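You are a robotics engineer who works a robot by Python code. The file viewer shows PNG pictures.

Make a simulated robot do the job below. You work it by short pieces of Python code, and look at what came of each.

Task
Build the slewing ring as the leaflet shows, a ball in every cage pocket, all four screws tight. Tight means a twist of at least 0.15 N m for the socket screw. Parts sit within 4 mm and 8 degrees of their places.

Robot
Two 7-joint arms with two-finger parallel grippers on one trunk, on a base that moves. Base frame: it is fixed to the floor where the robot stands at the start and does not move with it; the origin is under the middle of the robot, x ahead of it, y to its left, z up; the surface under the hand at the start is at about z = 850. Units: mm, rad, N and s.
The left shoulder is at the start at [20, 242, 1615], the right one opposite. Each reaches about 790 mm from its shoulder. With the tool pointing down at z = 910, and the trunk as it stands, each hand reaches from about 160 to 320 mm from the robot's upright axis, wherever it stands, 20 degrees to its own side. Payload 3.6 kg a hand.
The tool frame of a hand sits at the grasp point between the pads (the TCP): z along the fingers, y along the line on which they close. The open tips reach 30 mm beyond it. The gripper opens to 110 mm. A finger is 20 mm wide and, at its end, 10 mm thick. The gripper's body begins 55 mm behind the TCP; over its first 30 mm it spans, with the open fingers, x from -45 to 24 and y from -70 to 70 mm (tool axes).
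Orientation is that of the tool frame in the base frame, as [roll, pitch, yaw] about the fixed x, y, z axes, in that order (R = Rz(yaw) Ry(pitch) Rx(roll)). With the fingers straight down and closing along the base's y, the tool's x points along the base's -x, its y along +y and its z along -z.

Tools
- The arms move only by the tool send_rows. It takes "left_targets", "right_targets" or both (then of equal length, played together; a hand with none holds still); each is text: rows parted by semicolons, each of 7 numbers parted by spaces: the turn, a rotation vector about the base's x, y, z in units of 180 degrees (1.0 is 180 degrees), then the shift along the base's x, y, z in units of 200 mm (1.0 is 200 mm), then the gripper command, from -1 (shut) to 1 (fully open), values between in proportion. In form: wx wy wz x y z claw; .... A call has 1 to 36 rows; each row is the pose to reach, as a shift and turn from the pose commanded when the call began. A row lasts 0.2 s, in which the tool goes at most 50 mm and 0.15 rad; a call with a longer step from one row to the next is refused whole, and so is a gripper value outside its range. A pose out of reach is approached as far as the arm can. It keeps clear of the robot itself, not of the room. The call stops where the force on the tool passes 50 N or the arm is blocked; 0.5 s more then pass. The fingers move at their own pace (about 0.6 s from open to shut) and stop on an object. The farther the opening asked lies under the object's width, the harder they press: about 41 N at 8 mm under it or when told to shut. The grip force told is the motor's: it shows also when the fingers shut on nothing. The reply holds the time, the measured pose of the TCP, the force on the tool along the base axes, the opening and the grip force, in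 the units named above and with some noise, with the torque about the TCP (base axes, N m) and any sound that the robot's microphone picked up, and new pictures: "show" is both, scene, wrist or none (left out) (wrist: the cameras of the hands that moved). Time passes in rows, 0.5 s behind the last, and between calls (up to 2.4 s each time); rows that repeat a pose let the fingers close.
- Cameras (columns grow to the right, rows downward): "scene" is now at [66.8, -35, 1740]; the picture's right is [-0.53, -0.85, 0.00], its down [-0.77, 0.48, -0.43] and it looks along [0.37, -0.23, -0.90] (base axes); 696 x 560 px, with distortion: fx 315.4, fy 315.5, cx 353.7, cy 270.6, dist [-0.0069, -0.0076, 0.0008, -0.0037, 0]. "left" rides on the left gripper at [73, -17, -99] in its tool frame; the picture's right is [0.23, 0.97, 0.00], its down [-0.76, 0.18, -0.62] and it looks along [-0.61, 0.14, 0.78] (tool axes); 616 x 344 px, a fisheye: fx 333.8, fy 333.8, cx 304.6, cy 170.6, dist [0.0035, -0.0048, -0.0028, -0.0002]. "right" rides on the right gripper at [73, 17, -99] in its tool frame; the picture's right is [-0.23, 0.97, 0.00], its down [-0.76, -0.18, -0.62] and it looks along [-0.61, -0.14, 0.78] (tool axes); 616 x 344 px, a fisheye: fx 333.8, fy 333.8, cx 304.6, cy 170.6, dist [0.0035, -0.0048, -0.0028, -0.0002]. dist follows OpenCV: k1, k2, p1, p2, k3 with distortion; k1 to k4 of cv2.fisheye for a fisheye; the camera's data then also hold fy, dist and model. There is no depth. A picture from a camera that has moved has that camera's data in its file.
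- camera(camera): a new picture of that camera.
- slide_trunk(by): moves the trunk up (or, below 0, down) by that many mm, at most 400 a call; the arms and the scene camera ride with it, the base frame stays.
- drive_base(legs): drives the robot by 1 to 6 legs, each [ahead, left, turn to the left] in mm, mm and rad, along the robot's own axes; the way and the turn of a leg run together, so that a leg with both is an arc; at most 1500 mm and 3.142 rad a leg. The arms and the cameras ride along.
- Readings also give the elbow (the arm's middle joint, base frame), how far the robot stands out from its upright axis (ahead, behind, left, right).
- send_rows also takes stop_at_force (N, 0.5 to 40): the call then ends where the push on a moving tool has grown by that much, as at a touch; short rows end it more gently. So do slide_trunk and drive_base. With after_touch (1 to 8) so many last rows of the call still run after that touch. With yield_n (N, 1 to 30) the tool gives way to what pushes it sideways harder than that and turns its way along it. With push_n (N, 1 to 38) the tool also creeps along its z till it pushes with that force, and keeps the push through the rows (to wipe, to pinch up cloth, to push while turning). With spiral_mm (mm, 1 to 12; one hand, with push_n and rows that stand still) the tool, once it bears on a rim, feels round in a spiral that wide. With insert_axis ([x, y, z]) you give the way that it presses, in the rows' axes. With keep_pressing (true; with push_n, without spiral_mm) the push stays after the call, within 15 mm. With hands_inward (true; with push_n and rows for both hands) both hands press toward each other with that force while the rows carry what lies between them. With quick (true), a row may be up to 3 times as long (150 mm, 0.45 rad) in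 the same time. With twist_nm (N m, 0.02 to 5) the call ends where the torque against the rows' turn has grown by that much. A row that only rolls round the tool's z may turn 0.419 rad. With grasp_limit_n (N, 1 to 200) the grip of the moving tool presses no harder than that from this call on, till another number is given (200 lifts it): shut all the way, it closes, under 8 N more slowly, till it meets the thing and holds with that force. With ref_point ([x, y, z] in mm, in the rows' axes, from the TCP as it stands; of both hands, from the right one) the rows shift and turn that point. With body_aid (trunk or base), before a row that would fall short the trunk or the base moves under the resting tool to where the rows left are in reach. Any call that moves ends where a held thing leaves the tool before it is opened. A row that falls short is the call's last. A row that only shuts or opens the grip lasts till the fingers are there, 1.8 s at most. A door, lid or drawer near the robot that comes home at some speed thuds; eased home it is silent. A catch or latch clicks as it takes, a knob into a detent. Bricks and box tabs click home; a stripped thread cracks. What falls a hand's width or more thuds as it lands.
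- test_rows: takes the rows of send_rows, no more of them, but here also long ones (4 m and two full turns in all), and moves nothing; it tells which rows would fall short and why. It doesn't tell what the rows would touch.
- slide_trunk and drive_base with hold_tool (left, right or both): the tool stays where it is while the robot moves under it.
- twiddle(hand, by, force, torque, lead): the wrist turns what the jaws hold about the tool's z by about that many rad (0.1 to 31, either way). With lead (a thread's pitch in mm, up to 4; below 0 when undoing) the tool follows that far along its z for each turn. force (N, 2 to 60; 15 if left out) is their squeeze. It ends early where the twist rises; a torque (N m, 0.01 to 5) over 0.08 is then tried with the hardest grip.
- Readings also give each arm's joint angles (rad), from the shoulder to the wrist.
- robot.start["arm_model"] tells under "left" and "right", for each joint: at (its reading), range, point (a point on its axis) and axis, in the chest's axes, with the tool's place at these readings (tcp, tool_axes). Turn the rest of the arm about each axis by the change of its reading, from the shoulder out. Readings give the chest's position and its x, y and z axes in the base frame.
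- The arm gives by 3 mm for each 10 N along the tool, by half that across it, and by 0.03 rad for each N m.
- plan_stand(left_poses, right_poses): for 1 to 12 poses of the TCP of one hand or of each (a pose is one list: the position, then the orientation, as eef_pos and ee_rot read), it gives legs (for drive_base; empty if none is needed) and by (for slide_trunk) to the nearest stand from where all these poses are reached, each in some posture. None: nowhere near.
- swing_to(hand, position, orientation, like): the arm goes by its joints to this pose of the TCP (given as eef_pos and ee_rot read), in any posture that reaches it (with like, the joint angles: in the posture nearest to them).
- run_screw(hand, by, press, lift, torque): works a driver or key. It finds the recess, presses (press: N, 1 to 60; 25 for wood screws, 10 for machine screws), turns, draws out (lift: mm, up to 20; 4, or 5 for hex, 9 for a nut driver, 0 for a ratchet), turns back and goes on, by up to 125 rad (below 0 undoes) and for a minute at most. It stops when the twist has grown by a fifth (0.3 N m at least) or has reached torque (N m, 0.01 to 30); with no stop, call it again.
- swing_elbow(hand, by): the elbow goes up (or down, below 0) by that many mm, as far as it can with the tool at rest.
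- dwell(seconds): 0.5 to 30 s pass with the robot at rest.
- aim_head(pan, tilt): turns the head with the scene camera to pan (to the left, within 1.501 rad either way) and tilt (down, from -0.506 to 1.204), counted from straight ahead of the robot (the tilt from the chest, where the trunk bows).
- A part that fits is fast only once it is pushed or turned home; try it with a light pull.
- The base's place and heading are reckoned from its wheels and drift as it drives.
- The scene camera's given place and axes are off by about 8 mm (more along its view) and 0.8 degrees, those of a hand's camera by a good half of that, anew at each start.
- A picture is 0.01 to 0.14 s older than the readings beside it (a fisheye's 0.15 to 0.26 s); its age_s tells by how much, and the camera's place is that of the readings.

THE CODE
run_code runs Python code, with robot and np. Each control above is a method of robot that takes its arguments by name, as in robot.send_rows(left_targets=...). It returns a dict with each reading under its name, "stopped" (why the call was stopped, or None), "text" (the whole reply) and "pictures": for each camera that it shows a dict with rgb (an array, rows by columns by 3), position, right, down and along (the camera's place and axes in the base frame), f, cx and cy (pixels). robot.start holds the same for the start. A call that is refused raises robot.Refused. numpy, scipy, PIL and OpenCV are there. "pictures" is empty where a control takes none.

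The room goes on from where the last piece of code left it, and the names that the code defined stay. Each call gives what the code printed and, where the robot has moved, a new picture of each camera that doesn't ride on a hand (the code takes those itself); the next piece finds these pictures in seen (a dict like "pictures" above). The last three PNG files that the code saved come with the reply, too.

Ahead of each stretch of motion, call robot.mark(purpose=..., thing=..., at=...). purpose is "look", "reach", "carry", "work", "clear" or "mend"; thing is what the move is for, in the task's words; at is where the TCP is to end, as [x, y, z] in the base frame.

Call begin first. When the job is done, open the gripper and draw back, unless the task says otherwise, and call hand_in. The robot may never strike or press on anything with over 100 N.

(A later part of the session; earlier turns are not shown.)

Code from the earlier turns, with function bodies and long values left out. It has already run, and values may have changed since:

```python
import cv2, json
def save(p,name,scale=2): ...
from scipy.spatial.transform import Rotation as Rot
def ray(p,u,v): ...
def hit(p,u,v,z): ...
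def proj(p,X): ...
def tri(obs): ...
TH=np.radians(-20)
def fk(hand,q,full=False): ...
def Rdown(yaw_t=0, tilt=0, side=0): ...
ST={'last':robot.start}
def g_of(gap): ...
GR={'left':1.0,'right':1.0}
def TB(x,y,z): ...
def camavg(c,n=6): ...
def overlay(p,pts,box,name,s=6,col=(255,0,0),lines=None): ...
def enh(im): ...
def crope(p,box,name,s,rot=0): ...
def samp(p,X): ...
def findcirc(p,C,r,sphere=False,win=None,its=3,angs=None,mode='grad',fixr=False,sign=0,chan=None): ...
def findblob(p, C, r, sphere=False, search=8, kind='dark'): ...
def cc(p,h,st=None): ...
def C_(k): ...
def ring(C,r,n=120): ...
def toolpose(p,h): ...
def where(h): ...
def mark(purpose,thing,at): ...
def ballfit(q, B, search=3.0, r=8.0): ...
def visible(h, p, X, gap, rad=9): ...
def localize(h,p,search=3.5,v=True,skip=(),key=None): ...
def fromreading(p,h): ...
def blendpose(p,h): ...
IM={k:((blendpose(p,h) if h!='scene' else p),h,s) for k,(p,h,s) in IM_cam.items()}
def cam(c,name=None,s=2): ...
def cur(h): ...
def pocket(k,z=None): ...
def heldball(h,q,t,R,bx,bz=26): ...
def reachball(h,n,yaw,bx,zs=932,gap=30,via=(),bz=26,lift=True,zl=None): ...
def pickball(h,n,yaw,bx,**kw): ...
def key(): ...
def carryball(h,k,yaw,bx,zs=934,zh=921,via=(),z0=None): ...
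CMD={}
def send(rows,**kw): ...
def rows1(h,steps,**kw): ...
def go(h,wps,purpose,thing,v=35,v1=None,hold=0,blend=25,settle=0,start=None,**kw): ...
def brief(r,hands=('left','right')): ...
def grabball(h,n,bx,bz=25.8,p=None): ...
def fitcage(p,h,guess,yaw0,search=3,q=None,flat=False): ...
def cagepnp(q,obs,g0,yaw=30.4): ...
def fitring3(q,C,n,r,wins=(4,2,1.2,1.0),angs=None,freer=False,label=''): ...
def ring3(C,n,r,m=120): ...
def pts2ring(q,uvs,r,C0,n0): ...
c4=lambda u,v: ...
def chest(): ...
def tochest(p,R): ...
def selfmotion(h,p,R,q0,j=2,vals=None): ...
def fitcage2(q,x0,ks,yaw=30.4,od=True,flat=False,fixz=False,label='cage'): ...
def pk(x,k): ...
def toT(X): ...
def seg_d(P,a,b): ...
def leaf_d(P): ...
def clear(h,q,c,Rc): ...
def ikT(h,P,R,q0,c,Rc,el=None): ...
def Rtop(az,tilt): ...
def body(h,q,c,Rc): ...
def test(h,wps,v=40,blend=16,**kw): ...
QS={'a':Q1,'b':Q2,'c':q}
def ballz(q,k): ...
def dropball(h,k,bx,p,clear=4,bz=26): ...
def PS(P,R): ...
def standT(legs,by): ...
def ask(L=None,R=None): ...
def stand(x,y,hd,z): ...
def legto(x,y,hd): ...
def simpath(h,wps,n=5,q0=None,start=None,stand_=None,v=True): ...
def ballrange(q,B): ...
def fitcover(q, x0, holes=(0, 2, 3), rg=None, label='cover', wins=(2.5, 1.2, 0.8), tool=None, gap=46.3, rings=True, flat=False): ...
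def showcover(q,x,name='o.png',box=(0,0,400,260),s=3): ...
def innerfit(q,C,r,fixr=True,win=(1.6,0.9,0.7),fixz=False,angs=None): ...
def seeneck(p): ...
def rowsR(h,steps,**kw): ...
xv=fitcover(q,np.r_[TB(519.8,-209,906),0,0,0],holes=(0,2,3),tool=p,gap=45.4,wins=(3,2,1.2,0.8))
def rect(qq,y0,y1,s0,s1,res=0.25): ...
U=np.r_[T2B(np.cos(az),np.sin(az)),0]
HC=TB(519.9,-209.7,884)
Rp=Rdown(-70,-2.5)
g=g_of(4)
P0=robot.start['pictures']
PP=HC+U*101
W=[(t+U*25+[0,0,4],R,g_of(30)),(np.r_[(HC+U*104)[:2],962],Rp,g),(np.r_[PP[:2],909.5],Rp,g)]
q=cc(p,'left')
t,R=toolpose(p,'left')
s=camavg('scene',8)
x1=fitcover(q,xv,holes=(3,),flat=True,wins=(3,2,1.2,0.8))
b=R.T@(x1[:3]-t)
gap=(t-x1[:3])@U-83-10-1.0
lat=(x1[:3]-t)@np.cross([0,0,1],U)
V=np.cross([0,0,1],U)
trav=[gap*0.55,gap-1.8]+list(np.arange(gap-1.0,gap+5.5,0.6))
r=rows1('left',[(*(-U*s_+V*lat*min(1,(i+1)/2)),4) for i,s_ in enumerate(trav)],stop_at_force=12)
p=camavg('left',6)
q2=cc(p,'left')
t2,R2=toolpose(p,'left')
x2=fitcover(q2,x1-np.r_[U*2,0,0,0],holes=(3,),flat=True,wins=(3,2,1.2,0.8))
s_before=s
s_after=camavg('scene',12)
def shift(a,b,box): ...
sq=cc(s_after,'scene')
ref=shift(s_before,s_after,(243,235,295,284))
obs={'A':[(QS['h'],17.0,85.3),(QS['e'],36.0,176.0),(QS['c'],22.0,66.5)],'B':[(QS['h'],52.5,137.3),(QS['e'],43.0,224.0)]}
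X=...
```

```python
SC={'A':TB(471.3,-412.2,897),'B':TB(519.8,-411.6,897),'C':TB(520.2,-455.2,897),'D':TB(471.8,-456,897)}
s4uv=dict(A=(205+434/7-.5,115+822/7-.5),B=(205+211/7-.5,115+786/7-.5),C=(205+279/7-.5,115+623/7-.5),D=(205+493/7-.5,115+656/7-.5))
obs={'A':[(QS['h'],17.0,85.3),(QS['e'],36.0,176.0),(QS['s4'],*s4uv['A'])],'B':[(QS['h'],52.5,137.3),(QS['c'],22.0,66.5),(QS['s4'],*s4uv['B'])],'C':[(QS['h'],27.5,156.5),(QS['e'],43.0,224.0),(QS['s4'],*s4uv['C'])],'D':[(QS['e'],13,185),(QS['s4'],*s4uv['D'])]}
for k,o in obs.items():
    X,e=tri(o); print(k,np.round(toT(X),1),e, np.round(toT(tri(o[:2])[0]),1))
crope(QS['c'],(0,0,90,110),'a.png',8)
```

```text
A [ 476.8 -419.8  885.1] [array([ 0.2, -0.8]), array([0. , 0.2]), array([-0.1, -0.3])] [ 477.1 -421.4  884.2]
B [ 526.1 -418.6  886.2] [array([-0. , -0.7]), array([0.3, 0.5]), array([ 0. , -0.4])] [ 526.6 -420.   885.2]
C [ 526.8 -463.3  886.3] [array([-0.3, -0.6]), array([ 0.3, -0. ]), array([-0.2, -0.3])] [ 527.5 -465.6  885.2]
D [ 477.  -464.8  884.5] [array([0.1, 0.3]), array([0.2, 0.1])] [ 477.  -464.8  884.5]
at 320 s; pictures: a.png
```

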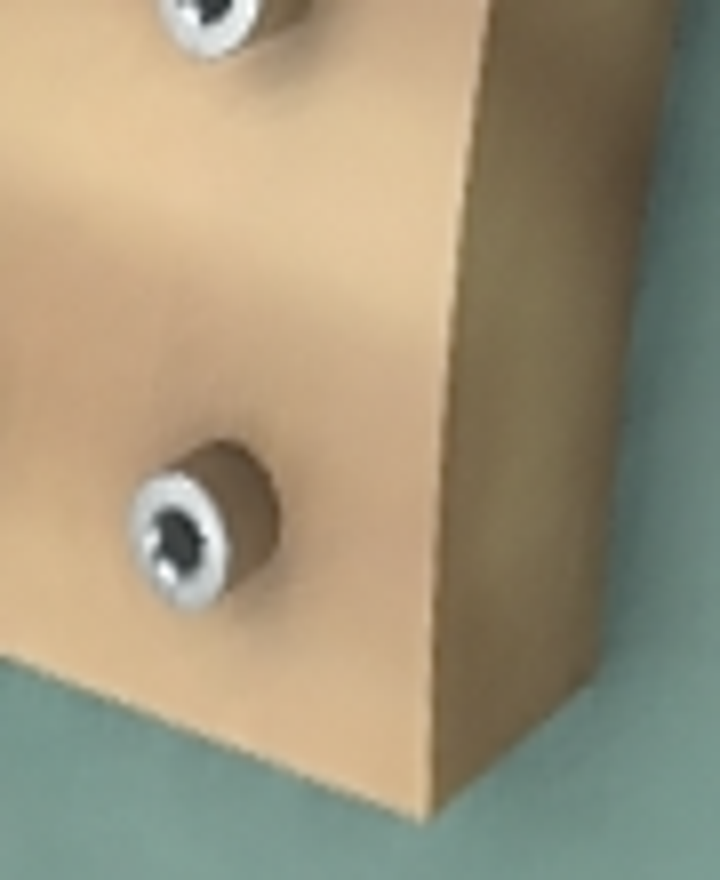

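```python
SC={'A':TB(477,-420,885.5),'B':TB(526.4,-419.3,885.5),'C':TB(527,-464.3,885.5),'D':TB(477,-464.5,885.5)}
def redc(qq,box):
    im=qq['rgb'][box[1]:box[3],box[0]:box[2]].astype(float); m=(im[:,:,0]>1.45*im[:,:,1])&(im[:,:,0]>1.4*im[:,:,2])&(np.abs(im[:,:,1]-im[:,:,2])<22)&(im[:,:,0]>80); v,u=np.nonzero(m); return u+box[0],v+box[1]
views=[(QS['s4'],(225,120,300,160)),(QS['s2'],(245,185,300,215)),(cc(IM['R4'][0],'right'),(350,60,400,170)),(cc(IM['R5'][0],'right'),(370,100,435,235))]
ob=[]
for qq,box in views:
    u,v=redc(qq,box); ob.append((qq,u.mean(),v.mean()))
X,e=tri(ob); print('bar centre',np.round(toT(X),1),e)
u,v=redc(*views[3]); PB=np.array([toT(hit(views[3][0],a,b,X[2])) for a,b in zip(u[::3],v[::3])]); print(PB.min(0),PB.max(0))
print('hole',np.round(toT(hit(QS['s4'],205+481/7-.5,115+431/7-.5,877.5)),1))
for z in (1290,1320):
    c,Rc=stand(245,-65,-47.7,z); print(z,np.round(toT(c+Rc@[20,242,0])))
    for nm,P in [('C',SC['C']+[0,0,25]),('D',SC['D']+[0,0,25]),('h1',TB(469,-159,975)),('h0',TB(570,-158,975)),('h2',TB(469,-261,975))]:
        qq,e=ikT('left',P,Rdown(-90),np.array(ST['last']['left_joint angles']),c,Rc); print('  ',nm,np.round(qq,2),'%.3f'%e,np.round(toT(c+Rc@fk('left',qq,True)[2][3])))
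```

```text
bar centre [ 502.8 -535.2  952.1] [array([0.9, 0.6]), array([0.8, 0.2]), array([0. , 0.7]), array([0. , 3.1])]
[ 459.54119091 -546.09236446  952.07332127] [ 552.0430794  -525.02097733  952.07332127]
hole [ 502.9 -534.   877.5]
1290 [ 455.   63. 1289.]
   C [ 1.1  -0.15 -1.31  0.91  1.51 -1.8   0.83] 0.000 [ 579. -182. 1140.]
   D [ 1.08 -0.21 -1.34  0.94  1.5  -1.83  0.94] 0.000 [ 559. -189. 1135.]
   h1 [ 1.14  0.56 -1.68  2.46  1.71 -2.05  1.85] 0.001 [ 723.  -22. 1152.]
   h0 [ 1.04  0.87 -1.44  2.38  1.72 -1.97  1.38] 0.000 [ 743.   74. 1167.]
   h2 [ 1.2   0.35 -1.59  2.11  1.79 -2.    1.67] 0.000 [ 698.  -85. 1159.]
1320 [ 452.   67. 1319.]
   C [ 1.07 -0.2  -1.33  0.75  1.45 -1.68  0.71] 0.000 [ 560. -184. 1166.]
   D [ 1.04 -0.26 -1.36  0.8   1.44 -1.71  0.83] 0.000 [ 540. -188. 1161.]
   h1 [ 1.01  0.58 -1.66  2.39  1.59 -2.05  1.76] 0.000 [ 711.    0. 1156.]
   h0 [ 0.94  0.86 -1.43  2.31  1.61 -1.92  1.3 ] 0.000 [ 732.   82. 1180.]
   h2 [ 1.08  0.36 -1.57  2.05  1.69 -2.    1.6 ] 0.000 [ 686.  -70. 1162.]
at 320 s; pictures: none, as the robot has not moved
```

```python
t,R=cur('left'); Rs=Rdown(-78)
W=[(t+U*14+[0,0,3],R,g_of(4)),(t+U*30+[0,0,35],Rdown(-73),g_of(16)),(np.r_[SC['B'][:2],945],Rs,g_of(26)),(np.r_[SC['B'][:2],928],Rs,g_of(26))]
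r=go('left',W,'reach','screw',v=30,v1=5,blend=12)
r=robot.slide_trunk(by=-57,hold_tool='left'); ST['last']=r; CMD.clear(); brief(r,['left']); print(r['chest position'],r['stopped'])
p=camavg('left',6); save(p,'l.png',2); q=cc(p,'left'); t,R=toolpose(p,'left'); QS['t']=q
s=camavg('scene',12); QS['s6']=cc(s,'scene')
```

```text
err T [-1.2 -0.1 -0.9] len 126
left T [ 525.2 -415.4  926.1] ypr [-78.    0.7  -0.4] F_T [0.2 0.5 0. ] M_T [-0.01  0.02 -0.02] gap 25.9 gf 0.2 q [ 0.95 -0.08 -1.36  0.9   1.4  -1.64  0.94] t 322.5
left T [ 525.7 -415.2  925.9] ypr [-78.    0.6  -0.4] F_T [ 0.  -0.6 -0.5] M_T [0.02 0.01 0.05] gap 25.9 gf 0.2 q [ 1.03  0.   -1.34  1.15  1.53 -1.84  1.14] t 324.0
[214.5, -161.3, 1323.2] None
at 324 s; pictures: scene, l.png
```

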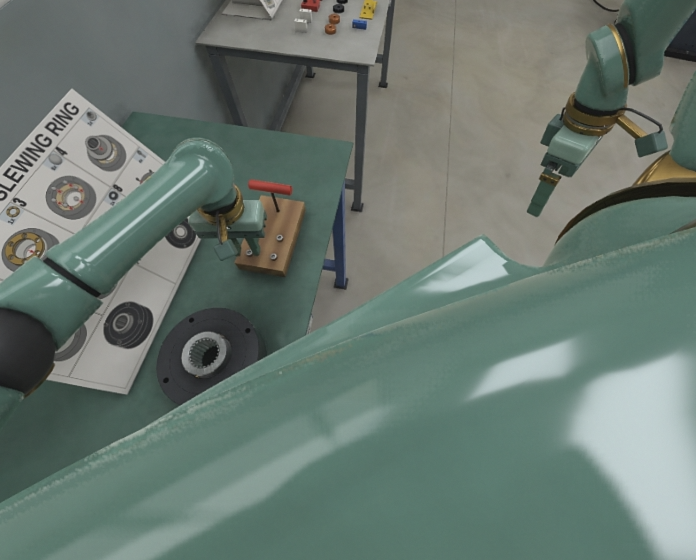

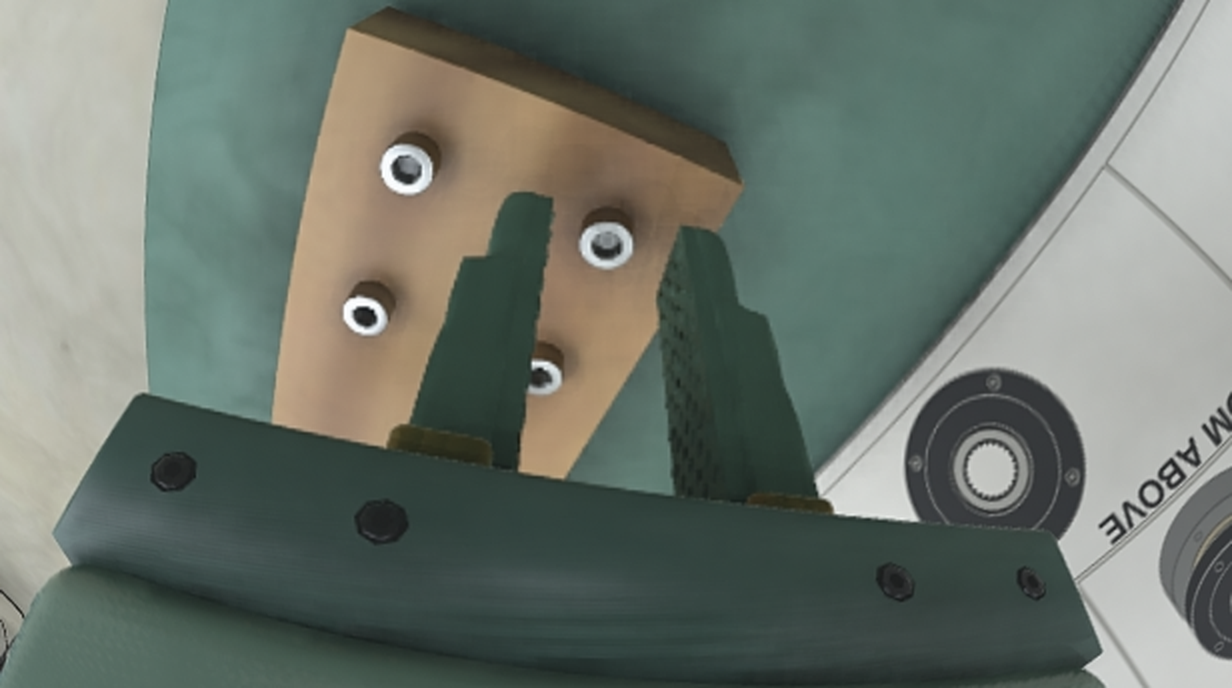

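```python
def headfit(q,C,search=6):
    # bright top face of a screw head: coarse ring match, then outer edge
    C=np.array(C,float); res=0.3; n=int((search+9)/res); a=np.arange(-n,n+1)*res; U_,V_=np.meshgrid(a,a)
    v,ok=samp(q,C+np.stack([U_.ravel(),V_.ravel(),0*U_.ravel()],1)); im=np.where(ok,v.min(1),0).reshape(U_.shape).astype(np.float32)
    m=int(8.5/res); b=np.arange(-m,m+1)*res; rr=np.hypot(*np.meshgrid(b,b)); ki=((rr>3.8)&(rr<6)).astype(np.float32); ko=(((rr>7)&(rr<8.5))|(rr<2.6)).astype(np.float32)
    sc=cv2.filter2D(im,-1,ki/ki.sum()-ko/ko.sum()); sc[np.hypot(U_,V_)>search]=-1e9; i=np.unravel_index(sc.argmax(),sc.shape)
    return findcirc(q,C+[U_[i],V_[i],0],6.4,win=1.3,sign=-1,chan=[0,0,1])
hv={}
for k in 'ABD':
    o=headfit(q,SC[k]); print(k,np.round(toT(o['C']),2),'r %.2f inl %.2f'%(o['r'],o['inl'])); hv[k]=[(q,*o['uv'])]
    for key in ('h','e','c','i'):
        uv=proj(QS[key],SC[k])[0]
        if not(8<uv[0]<600 and 8<uv[1]<330): continue
        o2=headfit(QS[key],SC[k],4)
        if o2 and o2['inl']>0.8: hv[k].append((QS[key],*o2['uv']))
    X,e=tri(hv[k]); print('   tri',np.round(toT(X),2),e)
o=headfit(q,SC['B']); Bc=o['C']
overlay(q,np.r_[ring(Bc,6.5,24),ring(Bc-[0,0,8],6.5,24)],(275,90,335,145),'o.png',14)
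for nm,(uv1,uv0) in dict(a=((174.5,14.5),(194,3.5)),b=((370.5,91.5),(362,70.5))).items():
    Xb=hit(q,*uv0,850); d=ray(q,*uv1); s_=((Xb-q['position'])[:2]@d[:2])/(d[:2]@d[:2]); print('block corner',np.round(toT(q['position']+s_*d),1))
```

```text
A [ 477.32 -419.72  885.5 ] r 6.26 inl 0.98
   tri [ 476.94 -420.09  885.39] [array([-0.9,  0.3]), array([ 0.2, -0.2]), array([0.3, 0.3])]
B [ 527.25 -419.06  885.5 ] r 6.26 inl 0.96
   tri [ 526.86 -419.32  885.69] [array([-1. ,  0.3]), array([ 0.3, -0.2]), array([0.1, 0.5]), array([-0.1,  0.1])]
D [ 477.75 -464.71  885.5 ] r 6.19 inl 1.00
Traceback (most recent call last):
  File "code151", line 17, in <module>
    X,e=tri(hv[k]); print('   tri',np.round(toT(X),2),e)
        ~~~^^^^^^^
  File "code2", line 37, in tri
    X=np.linalg.solve(A,b)
numpy.linalg.LinAlgError: Singular matrix
at 324 s; pictures: none, as the robot has not moved
```

```python
def grabscrew(k,p,hz=25.0):
    q=cc(p,'left'); t,R=toolpose(p,'left'); o=headfit(q,SC[k]); assert o and o['inl']>0.7
    d=o['C']-(t+R@[0,0,hz]); print('shift',np.round(toT(d),1)); mark('reach','screw',t+d)
    rows1('left',[(*(d*[0.7,0.7,0.35]),25),(*(d*[1,1,0.75]),24),(*d,22)],stop_at_force=5)
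    p=camavg('left',3); q=cc(p,'left'); t,R=toolpose(p,'left'); o=headfit(q,SC[k],4); b=R.T@(o['C']-t); print('head in tool',np.round(b,2),'r %.2f'%o['r'])
    e=b-[0,0,hz]; e=R@(e*(np.abs(e)>0.6))
    r=rows1('left',[(*e,17),(*e,8)] if np.any(e) else [(0,0,0,8)]); assert 10.5<r['left_finger_gap']<14; return r
grabscrew('B',p)
t,R=cur('left'); mark('carry','screw',t+[0,0,40])
r=rows1('left',[(0,0,z,8) for z in (3,9,18,29,40,48)]); r=robot.dwell(seconds=0.5); ST['last']=r
p=camavg('left',5); save(p,'l.png',2); q=cc(p,'left'); t,R=toolpose(p,'left'); crope(p,(270,70,345,160),'o.png',10)
s=camavg('scene',10); crope(s,(205,195,295,285),'s.png',10)
```

```text
shift [  1.8  -4.8 -15.9]
   err T [ 0.6 -0.7 -0.3] len 17
left T [ 528.1 -420.   910.2] ypr [-78.    0.9  -0.3] F_T [ 0.6  0.2 -1. ] M_T [-0.   -0.02  0.  ] gap 22.1 gf 0.0 q [ 1.01 -0.03 -1.34  1.06  1.49 -1.78  1.07] t 325.5
head in tool [1.000e-02 8.000e-02 2.559e+01] r 6.29
   err T [ 0.7 -1.   0.2] len 0
left T [ 528.2 -420.3  910.7] ypr [-78.1   0.9  -0.5] F_T [0.3 0.3 0.2] M_T [0.   0.02 0.  ] gap 11.9 gf 16.6 q [ 1.01 -0.03 -1.34  1.06  1.49 -1.79  1.07] t 325.9
   err T [0.4 0.3 0.1] len 48
left T [ 527.9 -419.   958.6] ypr [-78.1   0.9  -0.5] F_T [-0.5  1.2  0.2] M_T [-0.01  0.03 -0.01] gap 11.9 gf 20.3 q [ 1.08  0.01 -1.32  1.2   1.61 -1.93  1.21] t 327.4
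at 328 s; pictures: scene, l.png, o.png, s.png
```

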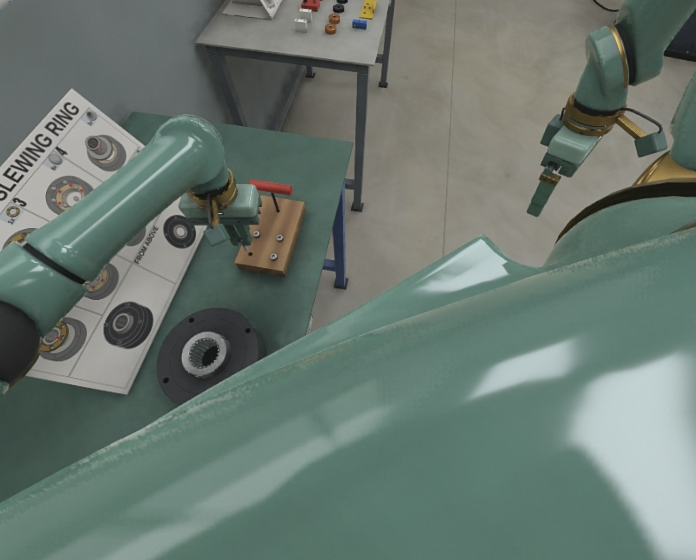

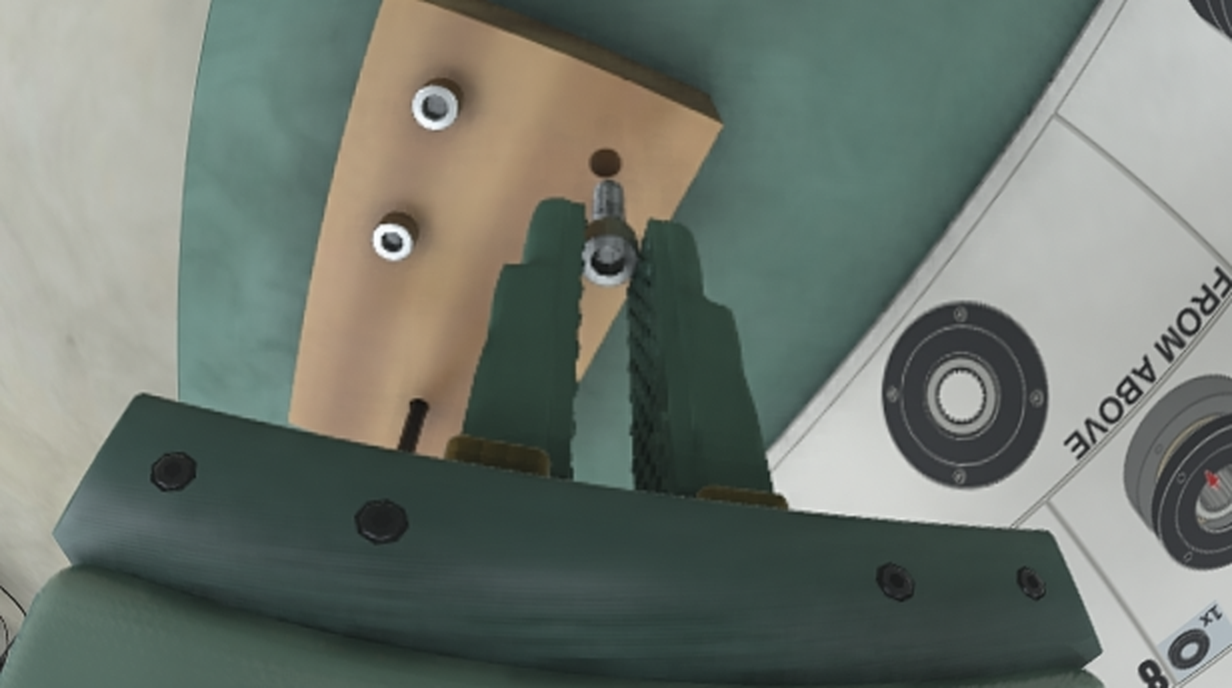

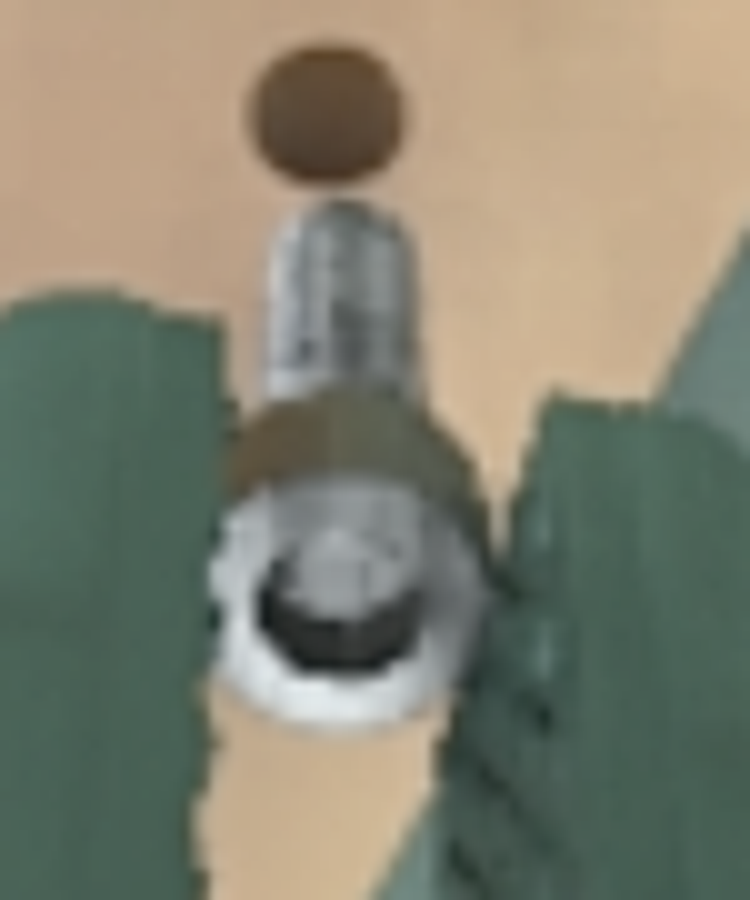

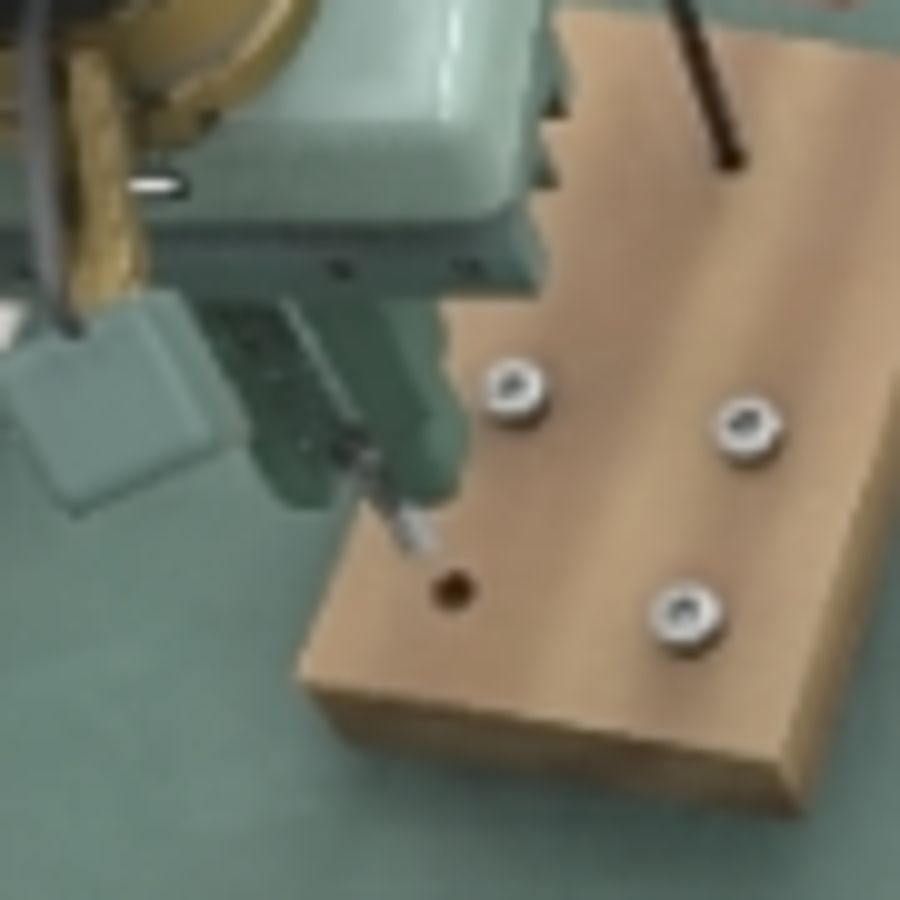

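```python
def tray(q,t,R,u,v): return R.T@(q['position']-t),R.T@ray(q,u,v)
o_,d_=tray(q,t,R,304.0,89.6); print('tip edge at x=3.5:',np.round(o_+d_*(3.5-o_[0])/d_[0],1))
o_,d_=tray(q,t,R,304.0,142.7); print('head far edge z=25.5:',np.round(o_+d_*(25.5-o_[2])/d_[2],1))
o_,d_=tray(q,t,R,304.5,108.0); print('head bottom edge x=6.5:',np.round(o_+d_*(6.5-o_[0])/d_[0],1))
def showscrew(q,t,R,hx=0,hz=25.5,tipx=0,L=26,extra=None,name='o.png'):
    P=np.r_[ring([hx,0,hz],6.4,24),ring([hx,0,hz+8],6.5,24),ring([tipx,0,hz+8+L],3.6,16)]@R.T+t
    if extra is not None: P=np.r_[P,extra]
    pe=dict(q); pe['rgb']=enh(q['rgb']); overlay(pe,P,(270,65,345,155),name,10)
showscrew(q,t,R,L=28)
sq=cc(s,'scene'); print(proj(sq,np.array([t+R@[0,0,33.5+L_] for L_ in (22,26,30)]+[TB(526.9,-419.3,877.5)])),'tip seen',(205+43.0-.5,195+55.0-.5),'hole seen',(205+45.4-.5,195+59.0-.5))
```

```text
tip edge at x=3.5: [ 3.5 -0.6 58.5]
head far edge z=25.5: [-6.6  1.8 25.5]
head bottom edge x=6.5: [ 6.5 -1.  32.5]
[[245.62195673 247.68157947]
 [246.21245502 248.72777899]
 [246.79625122 249.76212105]
 [250.0223942  253.30639622]] tip seen (247.5, 249.5) hole seen (249.9, 253.5)
at 328 s; pictures: o.png
```

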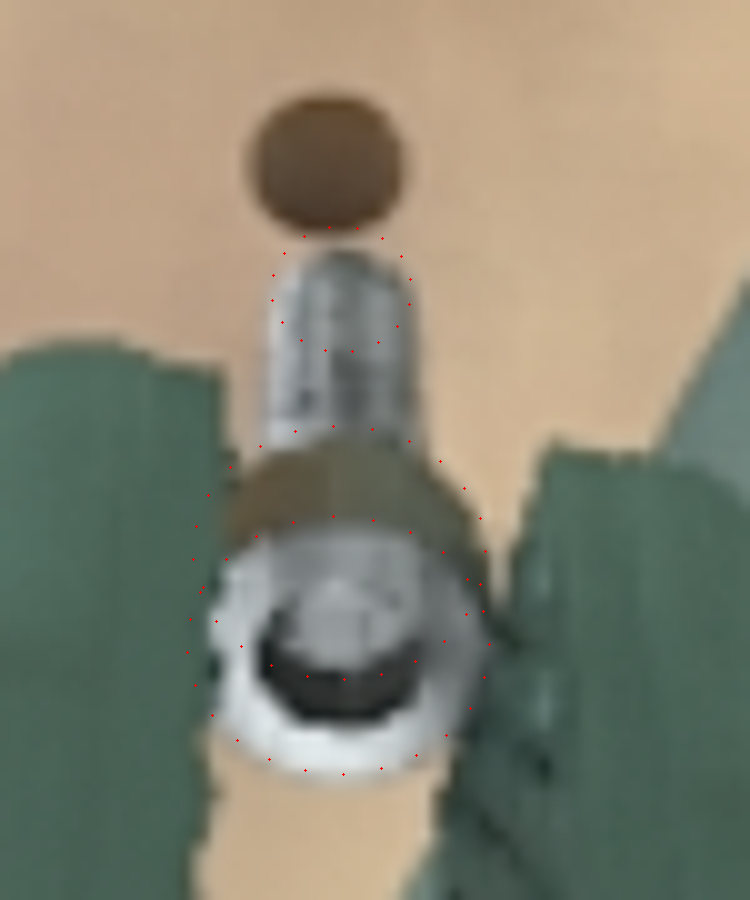

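```python
CC=TB(520.2,-209.8,906)
def hole(k): a=TH+np.radians(45.5+90*k); return CC+72*np.array([np.cos(a),np.sin(a),0])
Rs=Rdown(-78); g=g_of(4); Hk=hole(3)
r=go('left',[(TB(540,-370,982),Rs,g),(np.r_[Hk[:2],986],Rs,g),(np.r_[Hk[:2],979],Rs,g)],'carry','screw',v=34,v1=4,blend=12,settle=0.5)
p=camavg('left',5); save(p,'l.png',2); q=cc(p,'left'); t,R=toolpose(p,'left')
o=findblob(q,Hk,4.5,search=4); print(o)
xk=fitcover(q,np.r_[CC,0,0,0],holes=(2,3),flat=True,tool=p,gap=12,wins=(2.5,1.5,1.0,0.8))
showscrew(q,t,R,L=25.5,extra=ring(o['C'],4.5,20))
```

```text
err T [ 0.8 -1.1  0.1] len 165
   settled err T [ 0.6 -1.1 -0.1]
left T [ 571.3 -262.4  978.9] ypr [-78.2  -0.1   0.4] F_T [-0.3  0.5 -1. ] M_T [-0.04  0.02 -0.01] gap 11.7 gf 40.8 q [ 1.01  0.54 -1.35  1.95  1.71 -2.02  1.46] t 330.4
{'C': array([ 447.86251641, -439.90380517,  906.        ]), 'r': np.float64(4.476743568837693), 'uv': array([304.9631443 ,  82.52824058]), 'inl': 1.0, 'mmpp': np.float64(0.548596338703505), 'score': 48.67086410522461}
cover T [ 519.73 -209.17  907.47] rot [ 0.    0.   -0.05] n [32, 32, 14] inl 0.94
at 330 s; pictures: scene, l.png, o.png
```

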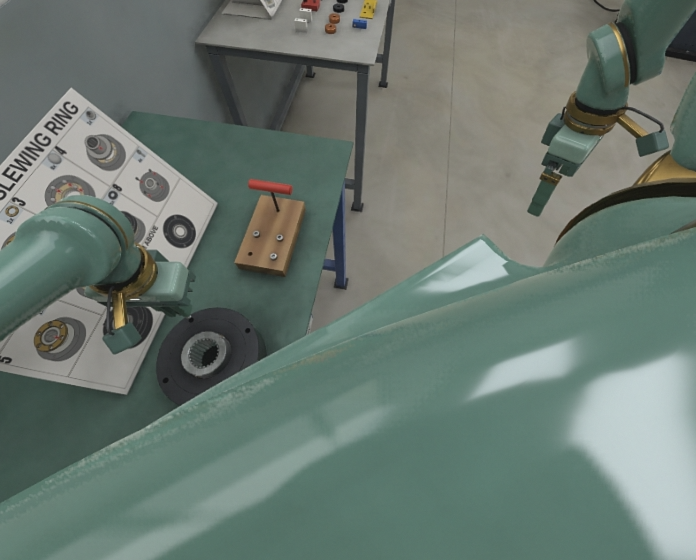

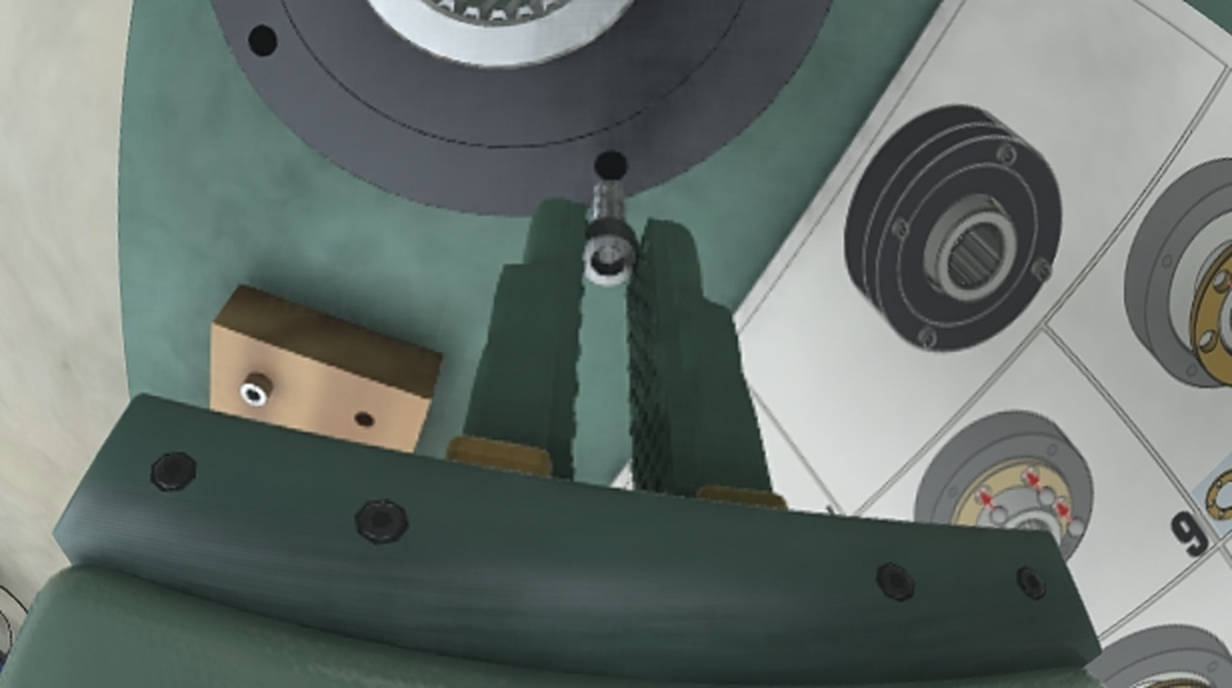

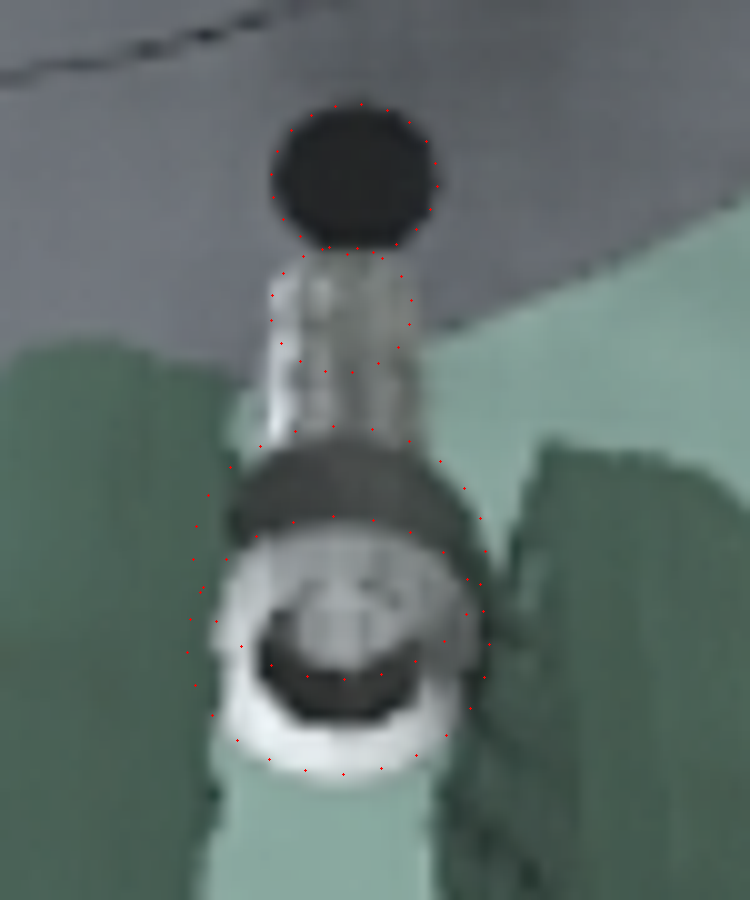

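```python
def holeof(x,k): a=TH+np.radians(45.5+90*k); return x[:3]+Rot.from_rotvec(x[3:]).as_matrix()@(72*np.array([np.cos(a),np.sin(a),0]))
TIP=np.array([-0.2,0,58.8])
d=holeof(xk,3)-(t+R@TIP); print(np.round(toT(d),2)); d[2]+=2.5
mark('carry','screw',t+d-[0,0,24])
r=rows1('left',[(*(d*[0.8,0.8,0.5]),4),(*d,4)],stop_at_force=4)
p=camavg('left',4); q=cc(p,'left'); t,R=toolpose(p,'left')
xk=fitcover(q,xk,holes=(2,3),flat=True,tool=p,gap=12,wins=(2.0,1.2,0.8)); d=holeof(xk,3)-(t+R@TIP); print(np.round(toT(d),2))
showscrew(q,t,R,L=25.5,extra=ring(holeof(xk,3),4.5,20))
```

```text
[ -0.27   2.39 -12.08]
   err T [ 1.1 -2.9 -0.2] len 10
left T [ 571.5 -261.9  969.2] ypr [-78.2  -0.1   0.3] F_T [0.  0.8 0.8] M_T [ 0.01 -0.04 -0.01] gap 11.7 gf 41.3 q [ 0.99  0.55 -1.35  1.94  1.68 -2.    1.44] t 331.2
cover T [ 519.65 -209.98  905.63] rot [ 0.   -0.    0.08] n [32, 24, 9] inl 0.88
[-0.02  0.51 -4.66]
at 331 s; pictures: scene, o.png
```

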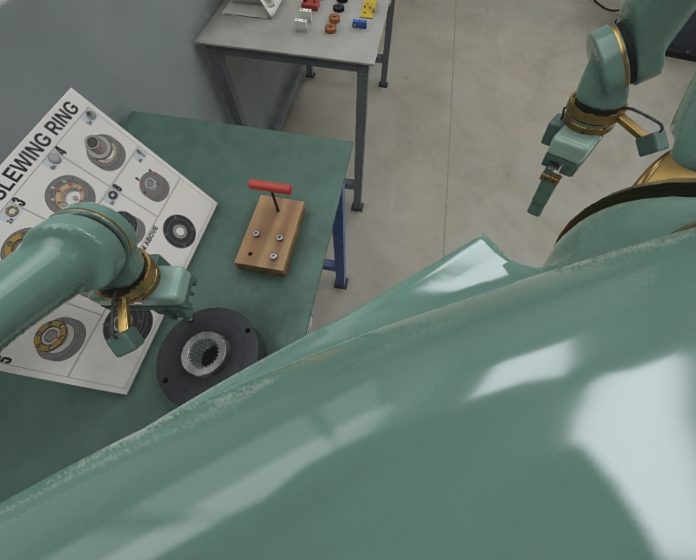

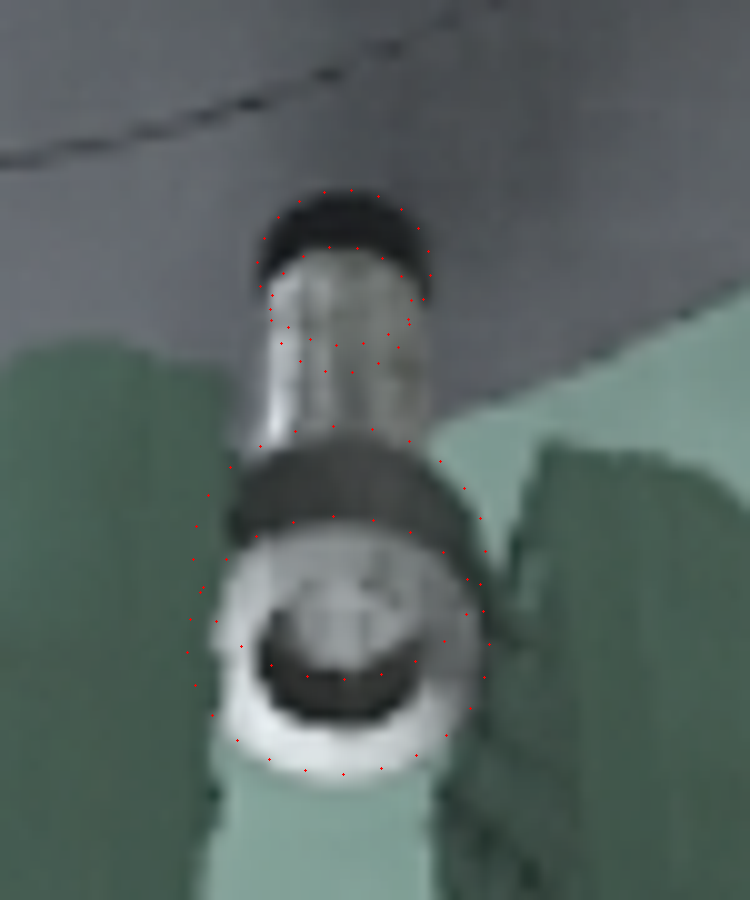

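```python
zs=[-2,-3.5,-5,-6.5,-8.5,-11.5,-15,-18.5,-21.5]
r=rows1('left',[(d[0],d[1],z,4) for z in zs],stop_at_force=4)
p=camavg('left',3); q=cc(p,'left'); t,R=toolpose(p,'left'); save(p,'l.png',2)
```

```text
err T [-0.1 -1.4  0.3] len 22
left T [ 570.3 -259.8  948.2] ypr [-78.2  -0.1   0.4] F_T [-0.9 -0.5 -0.9] M_T [ 0.   -0.01  0.  ] gap 11.7 gf 40.7 q [ 0.94  0.54 -1.36  1.9   1.61 -1.96  1.39] t 333.5
at 334 s; pictures: scene, l.png
```

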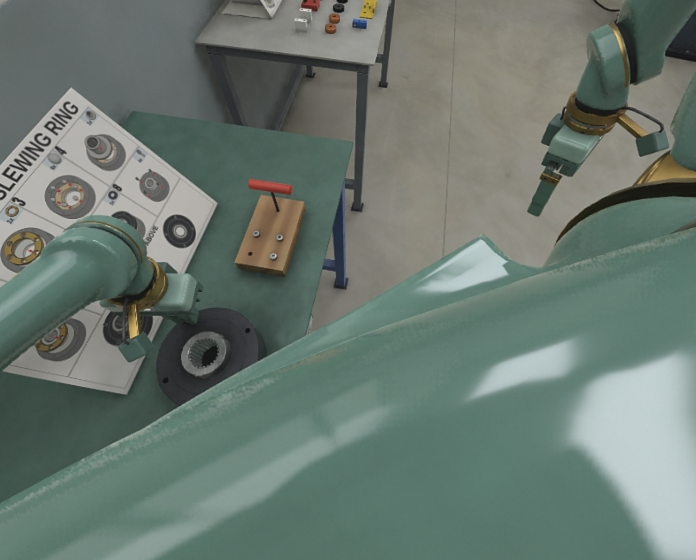

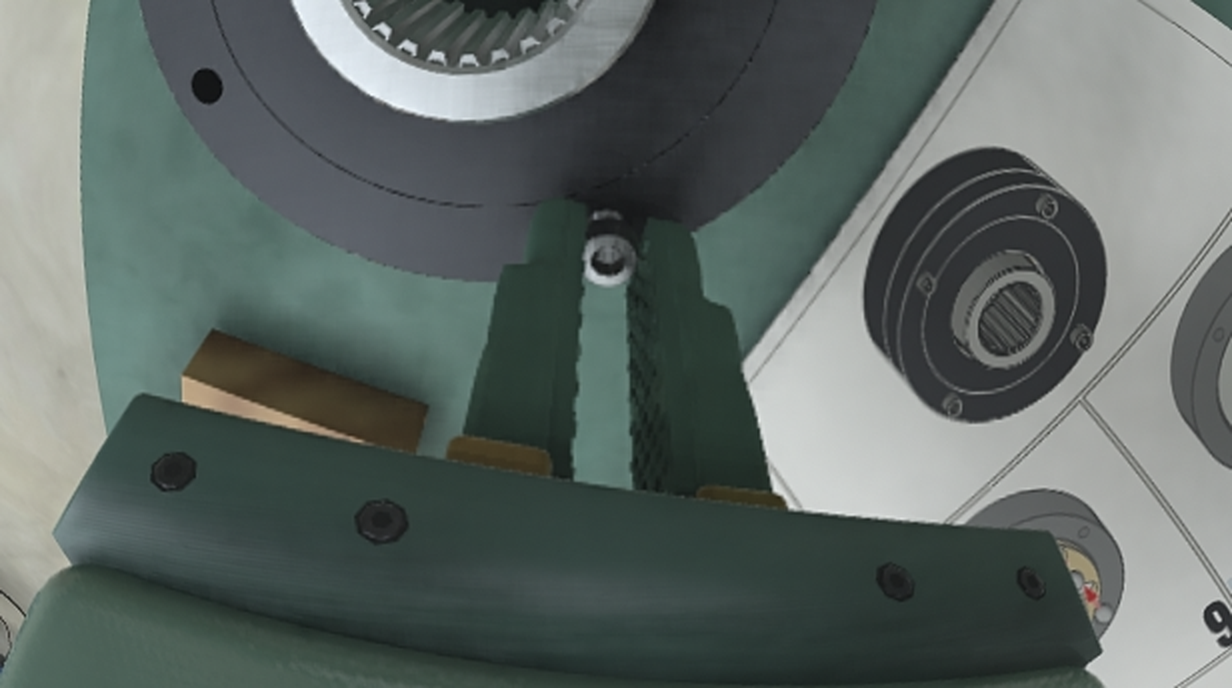

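```python
xk=fitcover(q,xk,holes=(2,),flat=True,tool=p,gap=12,wins=(2.0,1.2,0.8)); print('hole-axis',np.round(R.T@(holeof(xk,3)-t),2))
r=rows1('left',[(0,0,z,4) for z in (-2,-3.5,-4.5,-5.5,-6.5,-7.5,-8.5)],stop_at_force=4)
p=camavg('left',3); q=cc(p,'left'); t,R=toolpose(p,'left'); save(p,'l.png',2)
xk=fitcover(q,xk,holes=(2,),flat=True,tool=p,gap=12,wins=(2.0,1.2,0.8)); print('hole in tool',np.round(R.T@(holeof(xk,3)-t),2))
```

```text
cover T [ 518.86 -209.86  906.45] rot [ 0.   -0.   -0.07] n [32, 21] inl 0.96
hole-axis [-1.34 -0.32 41.61]
left T [ 571.1 -260.5  945.4] ypr [-78.2  -0.1   0.3] F_T [0.  1.1 1.5] M_T [0.03 0.   0.01] gap 11.6 gf 40.8 q [ 0.93  0.54 -1.36  1.89  1.6  -1.95  1.38] t 335.2
   !! ["stopped in row 6 (left hand): the force on the tool changed by as much as was asked; the commanded pose now lies on the row's line, as far along as the tool got"]
cover T [ 519.49 -209.12  907.46] rot [-0.    0.   -0.18] n [32, 19] inl 0.96
hole in tool [-0.48 -0.16 37.69]
at 335 s; pictures: scene, l.png
```

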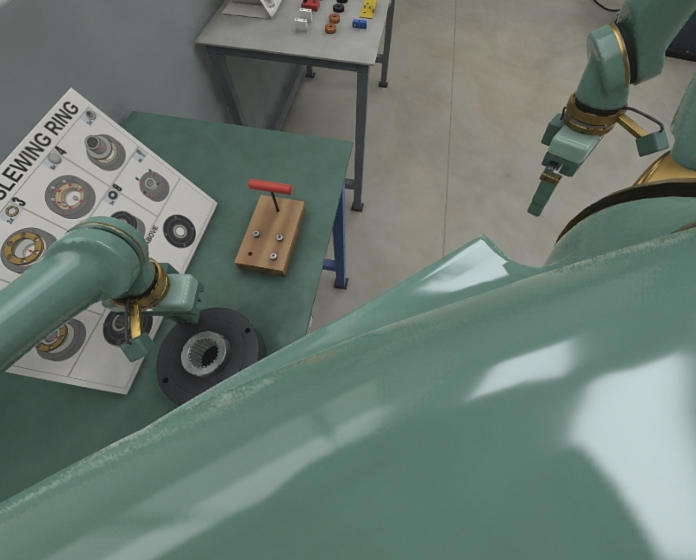

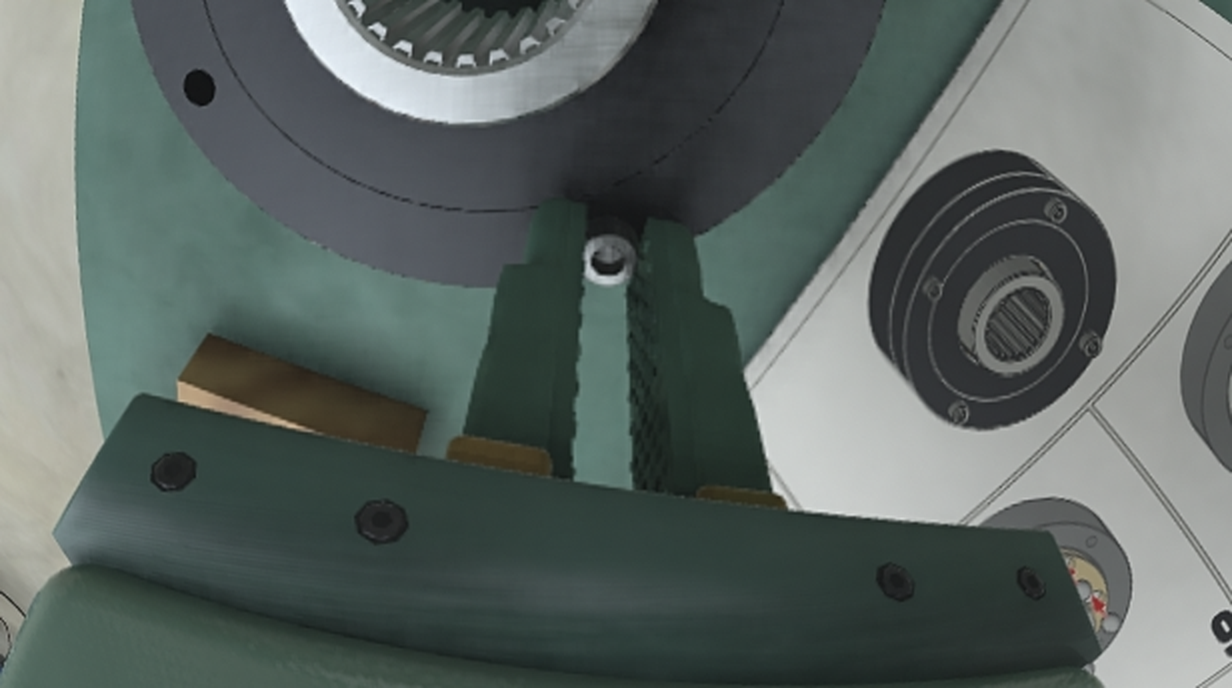

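```python
mark('work','screw',t-[0,0,4])
r=robot.twiddle(hand='left',by=7,force=15,lead=1.25); ST['last']=r; CMD.clear(); GR['left']=g_of(r['left_finger_gap']); brief(r,['left'])
def seescrew(k,holes=None,n=4,hz=None,show=True):
    p=camavg('left',n); q=cc(p,'left'); t,R=toolpose(p,'left'); gp=ST['last']['left_finger_gap']
    hs=[j for j in (holes if holes is not None else range(4)) if 6<proj(q,hole(j))[0][1]<330 and 6<proj(q,hole(j))[0][0]<610 and visible('left',p,hole(j),gp,4)]
    x=fitcover(q,np.r_[CC,0,0,0],holes=hs,flat=True,tool=p,gap=gp,wins=(3,2.0,1.2,0.8)); Hh=holeof(x,k)
    o=headfit(q,Hh+[0,0,10],4); d=ray(q,*o['uv']); s_=((Hh-q['position'])[:2]@d[:2])/(d[:2]@d[:2]); X=q['position']+s_*d
    print('holes',hs,'head top over cover %.2f'%(X[2]-Hh[2]),'lateral %.2f'%np.linalg.norm((X-Hh)[:2]),'r %.2f inl %.2f'%(o['r'],o['inl']),'head in tool',np.round(R.T@(X-t),2))
    if show: save(p,'l.png',2)
    return p,q,t,R,x,X
p,q,t,R,x,X=seescrew(3,holes=(0,1,2))
```

```text
left T [ 572.2 -258.5  942.7] ypr [60.9 -0.2 -0.2] F_T [ 0.3  0.6 -0.8] M_T [-0.01 -0.03 -0.01] gap 20.4 gf 0.2 q [ 1.08  0.56 -1.54  1.9   1.61 -1.79 -2.48] t 352.1
   !! ['fingers rolled: 6.999', 'strokes: 3']
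cover T [ 519.99 -208.91  907.03] rot [0.   0.   0.07] n [32, 32, 23] inl 0.88
holes [1, 2] head top over cover 11.71 lateral 0.08 r 6.32 inl 0.88 head in tool [ 0.08 -0.11 24.8 ]
at 352 s; pictures: scene, l.png
```

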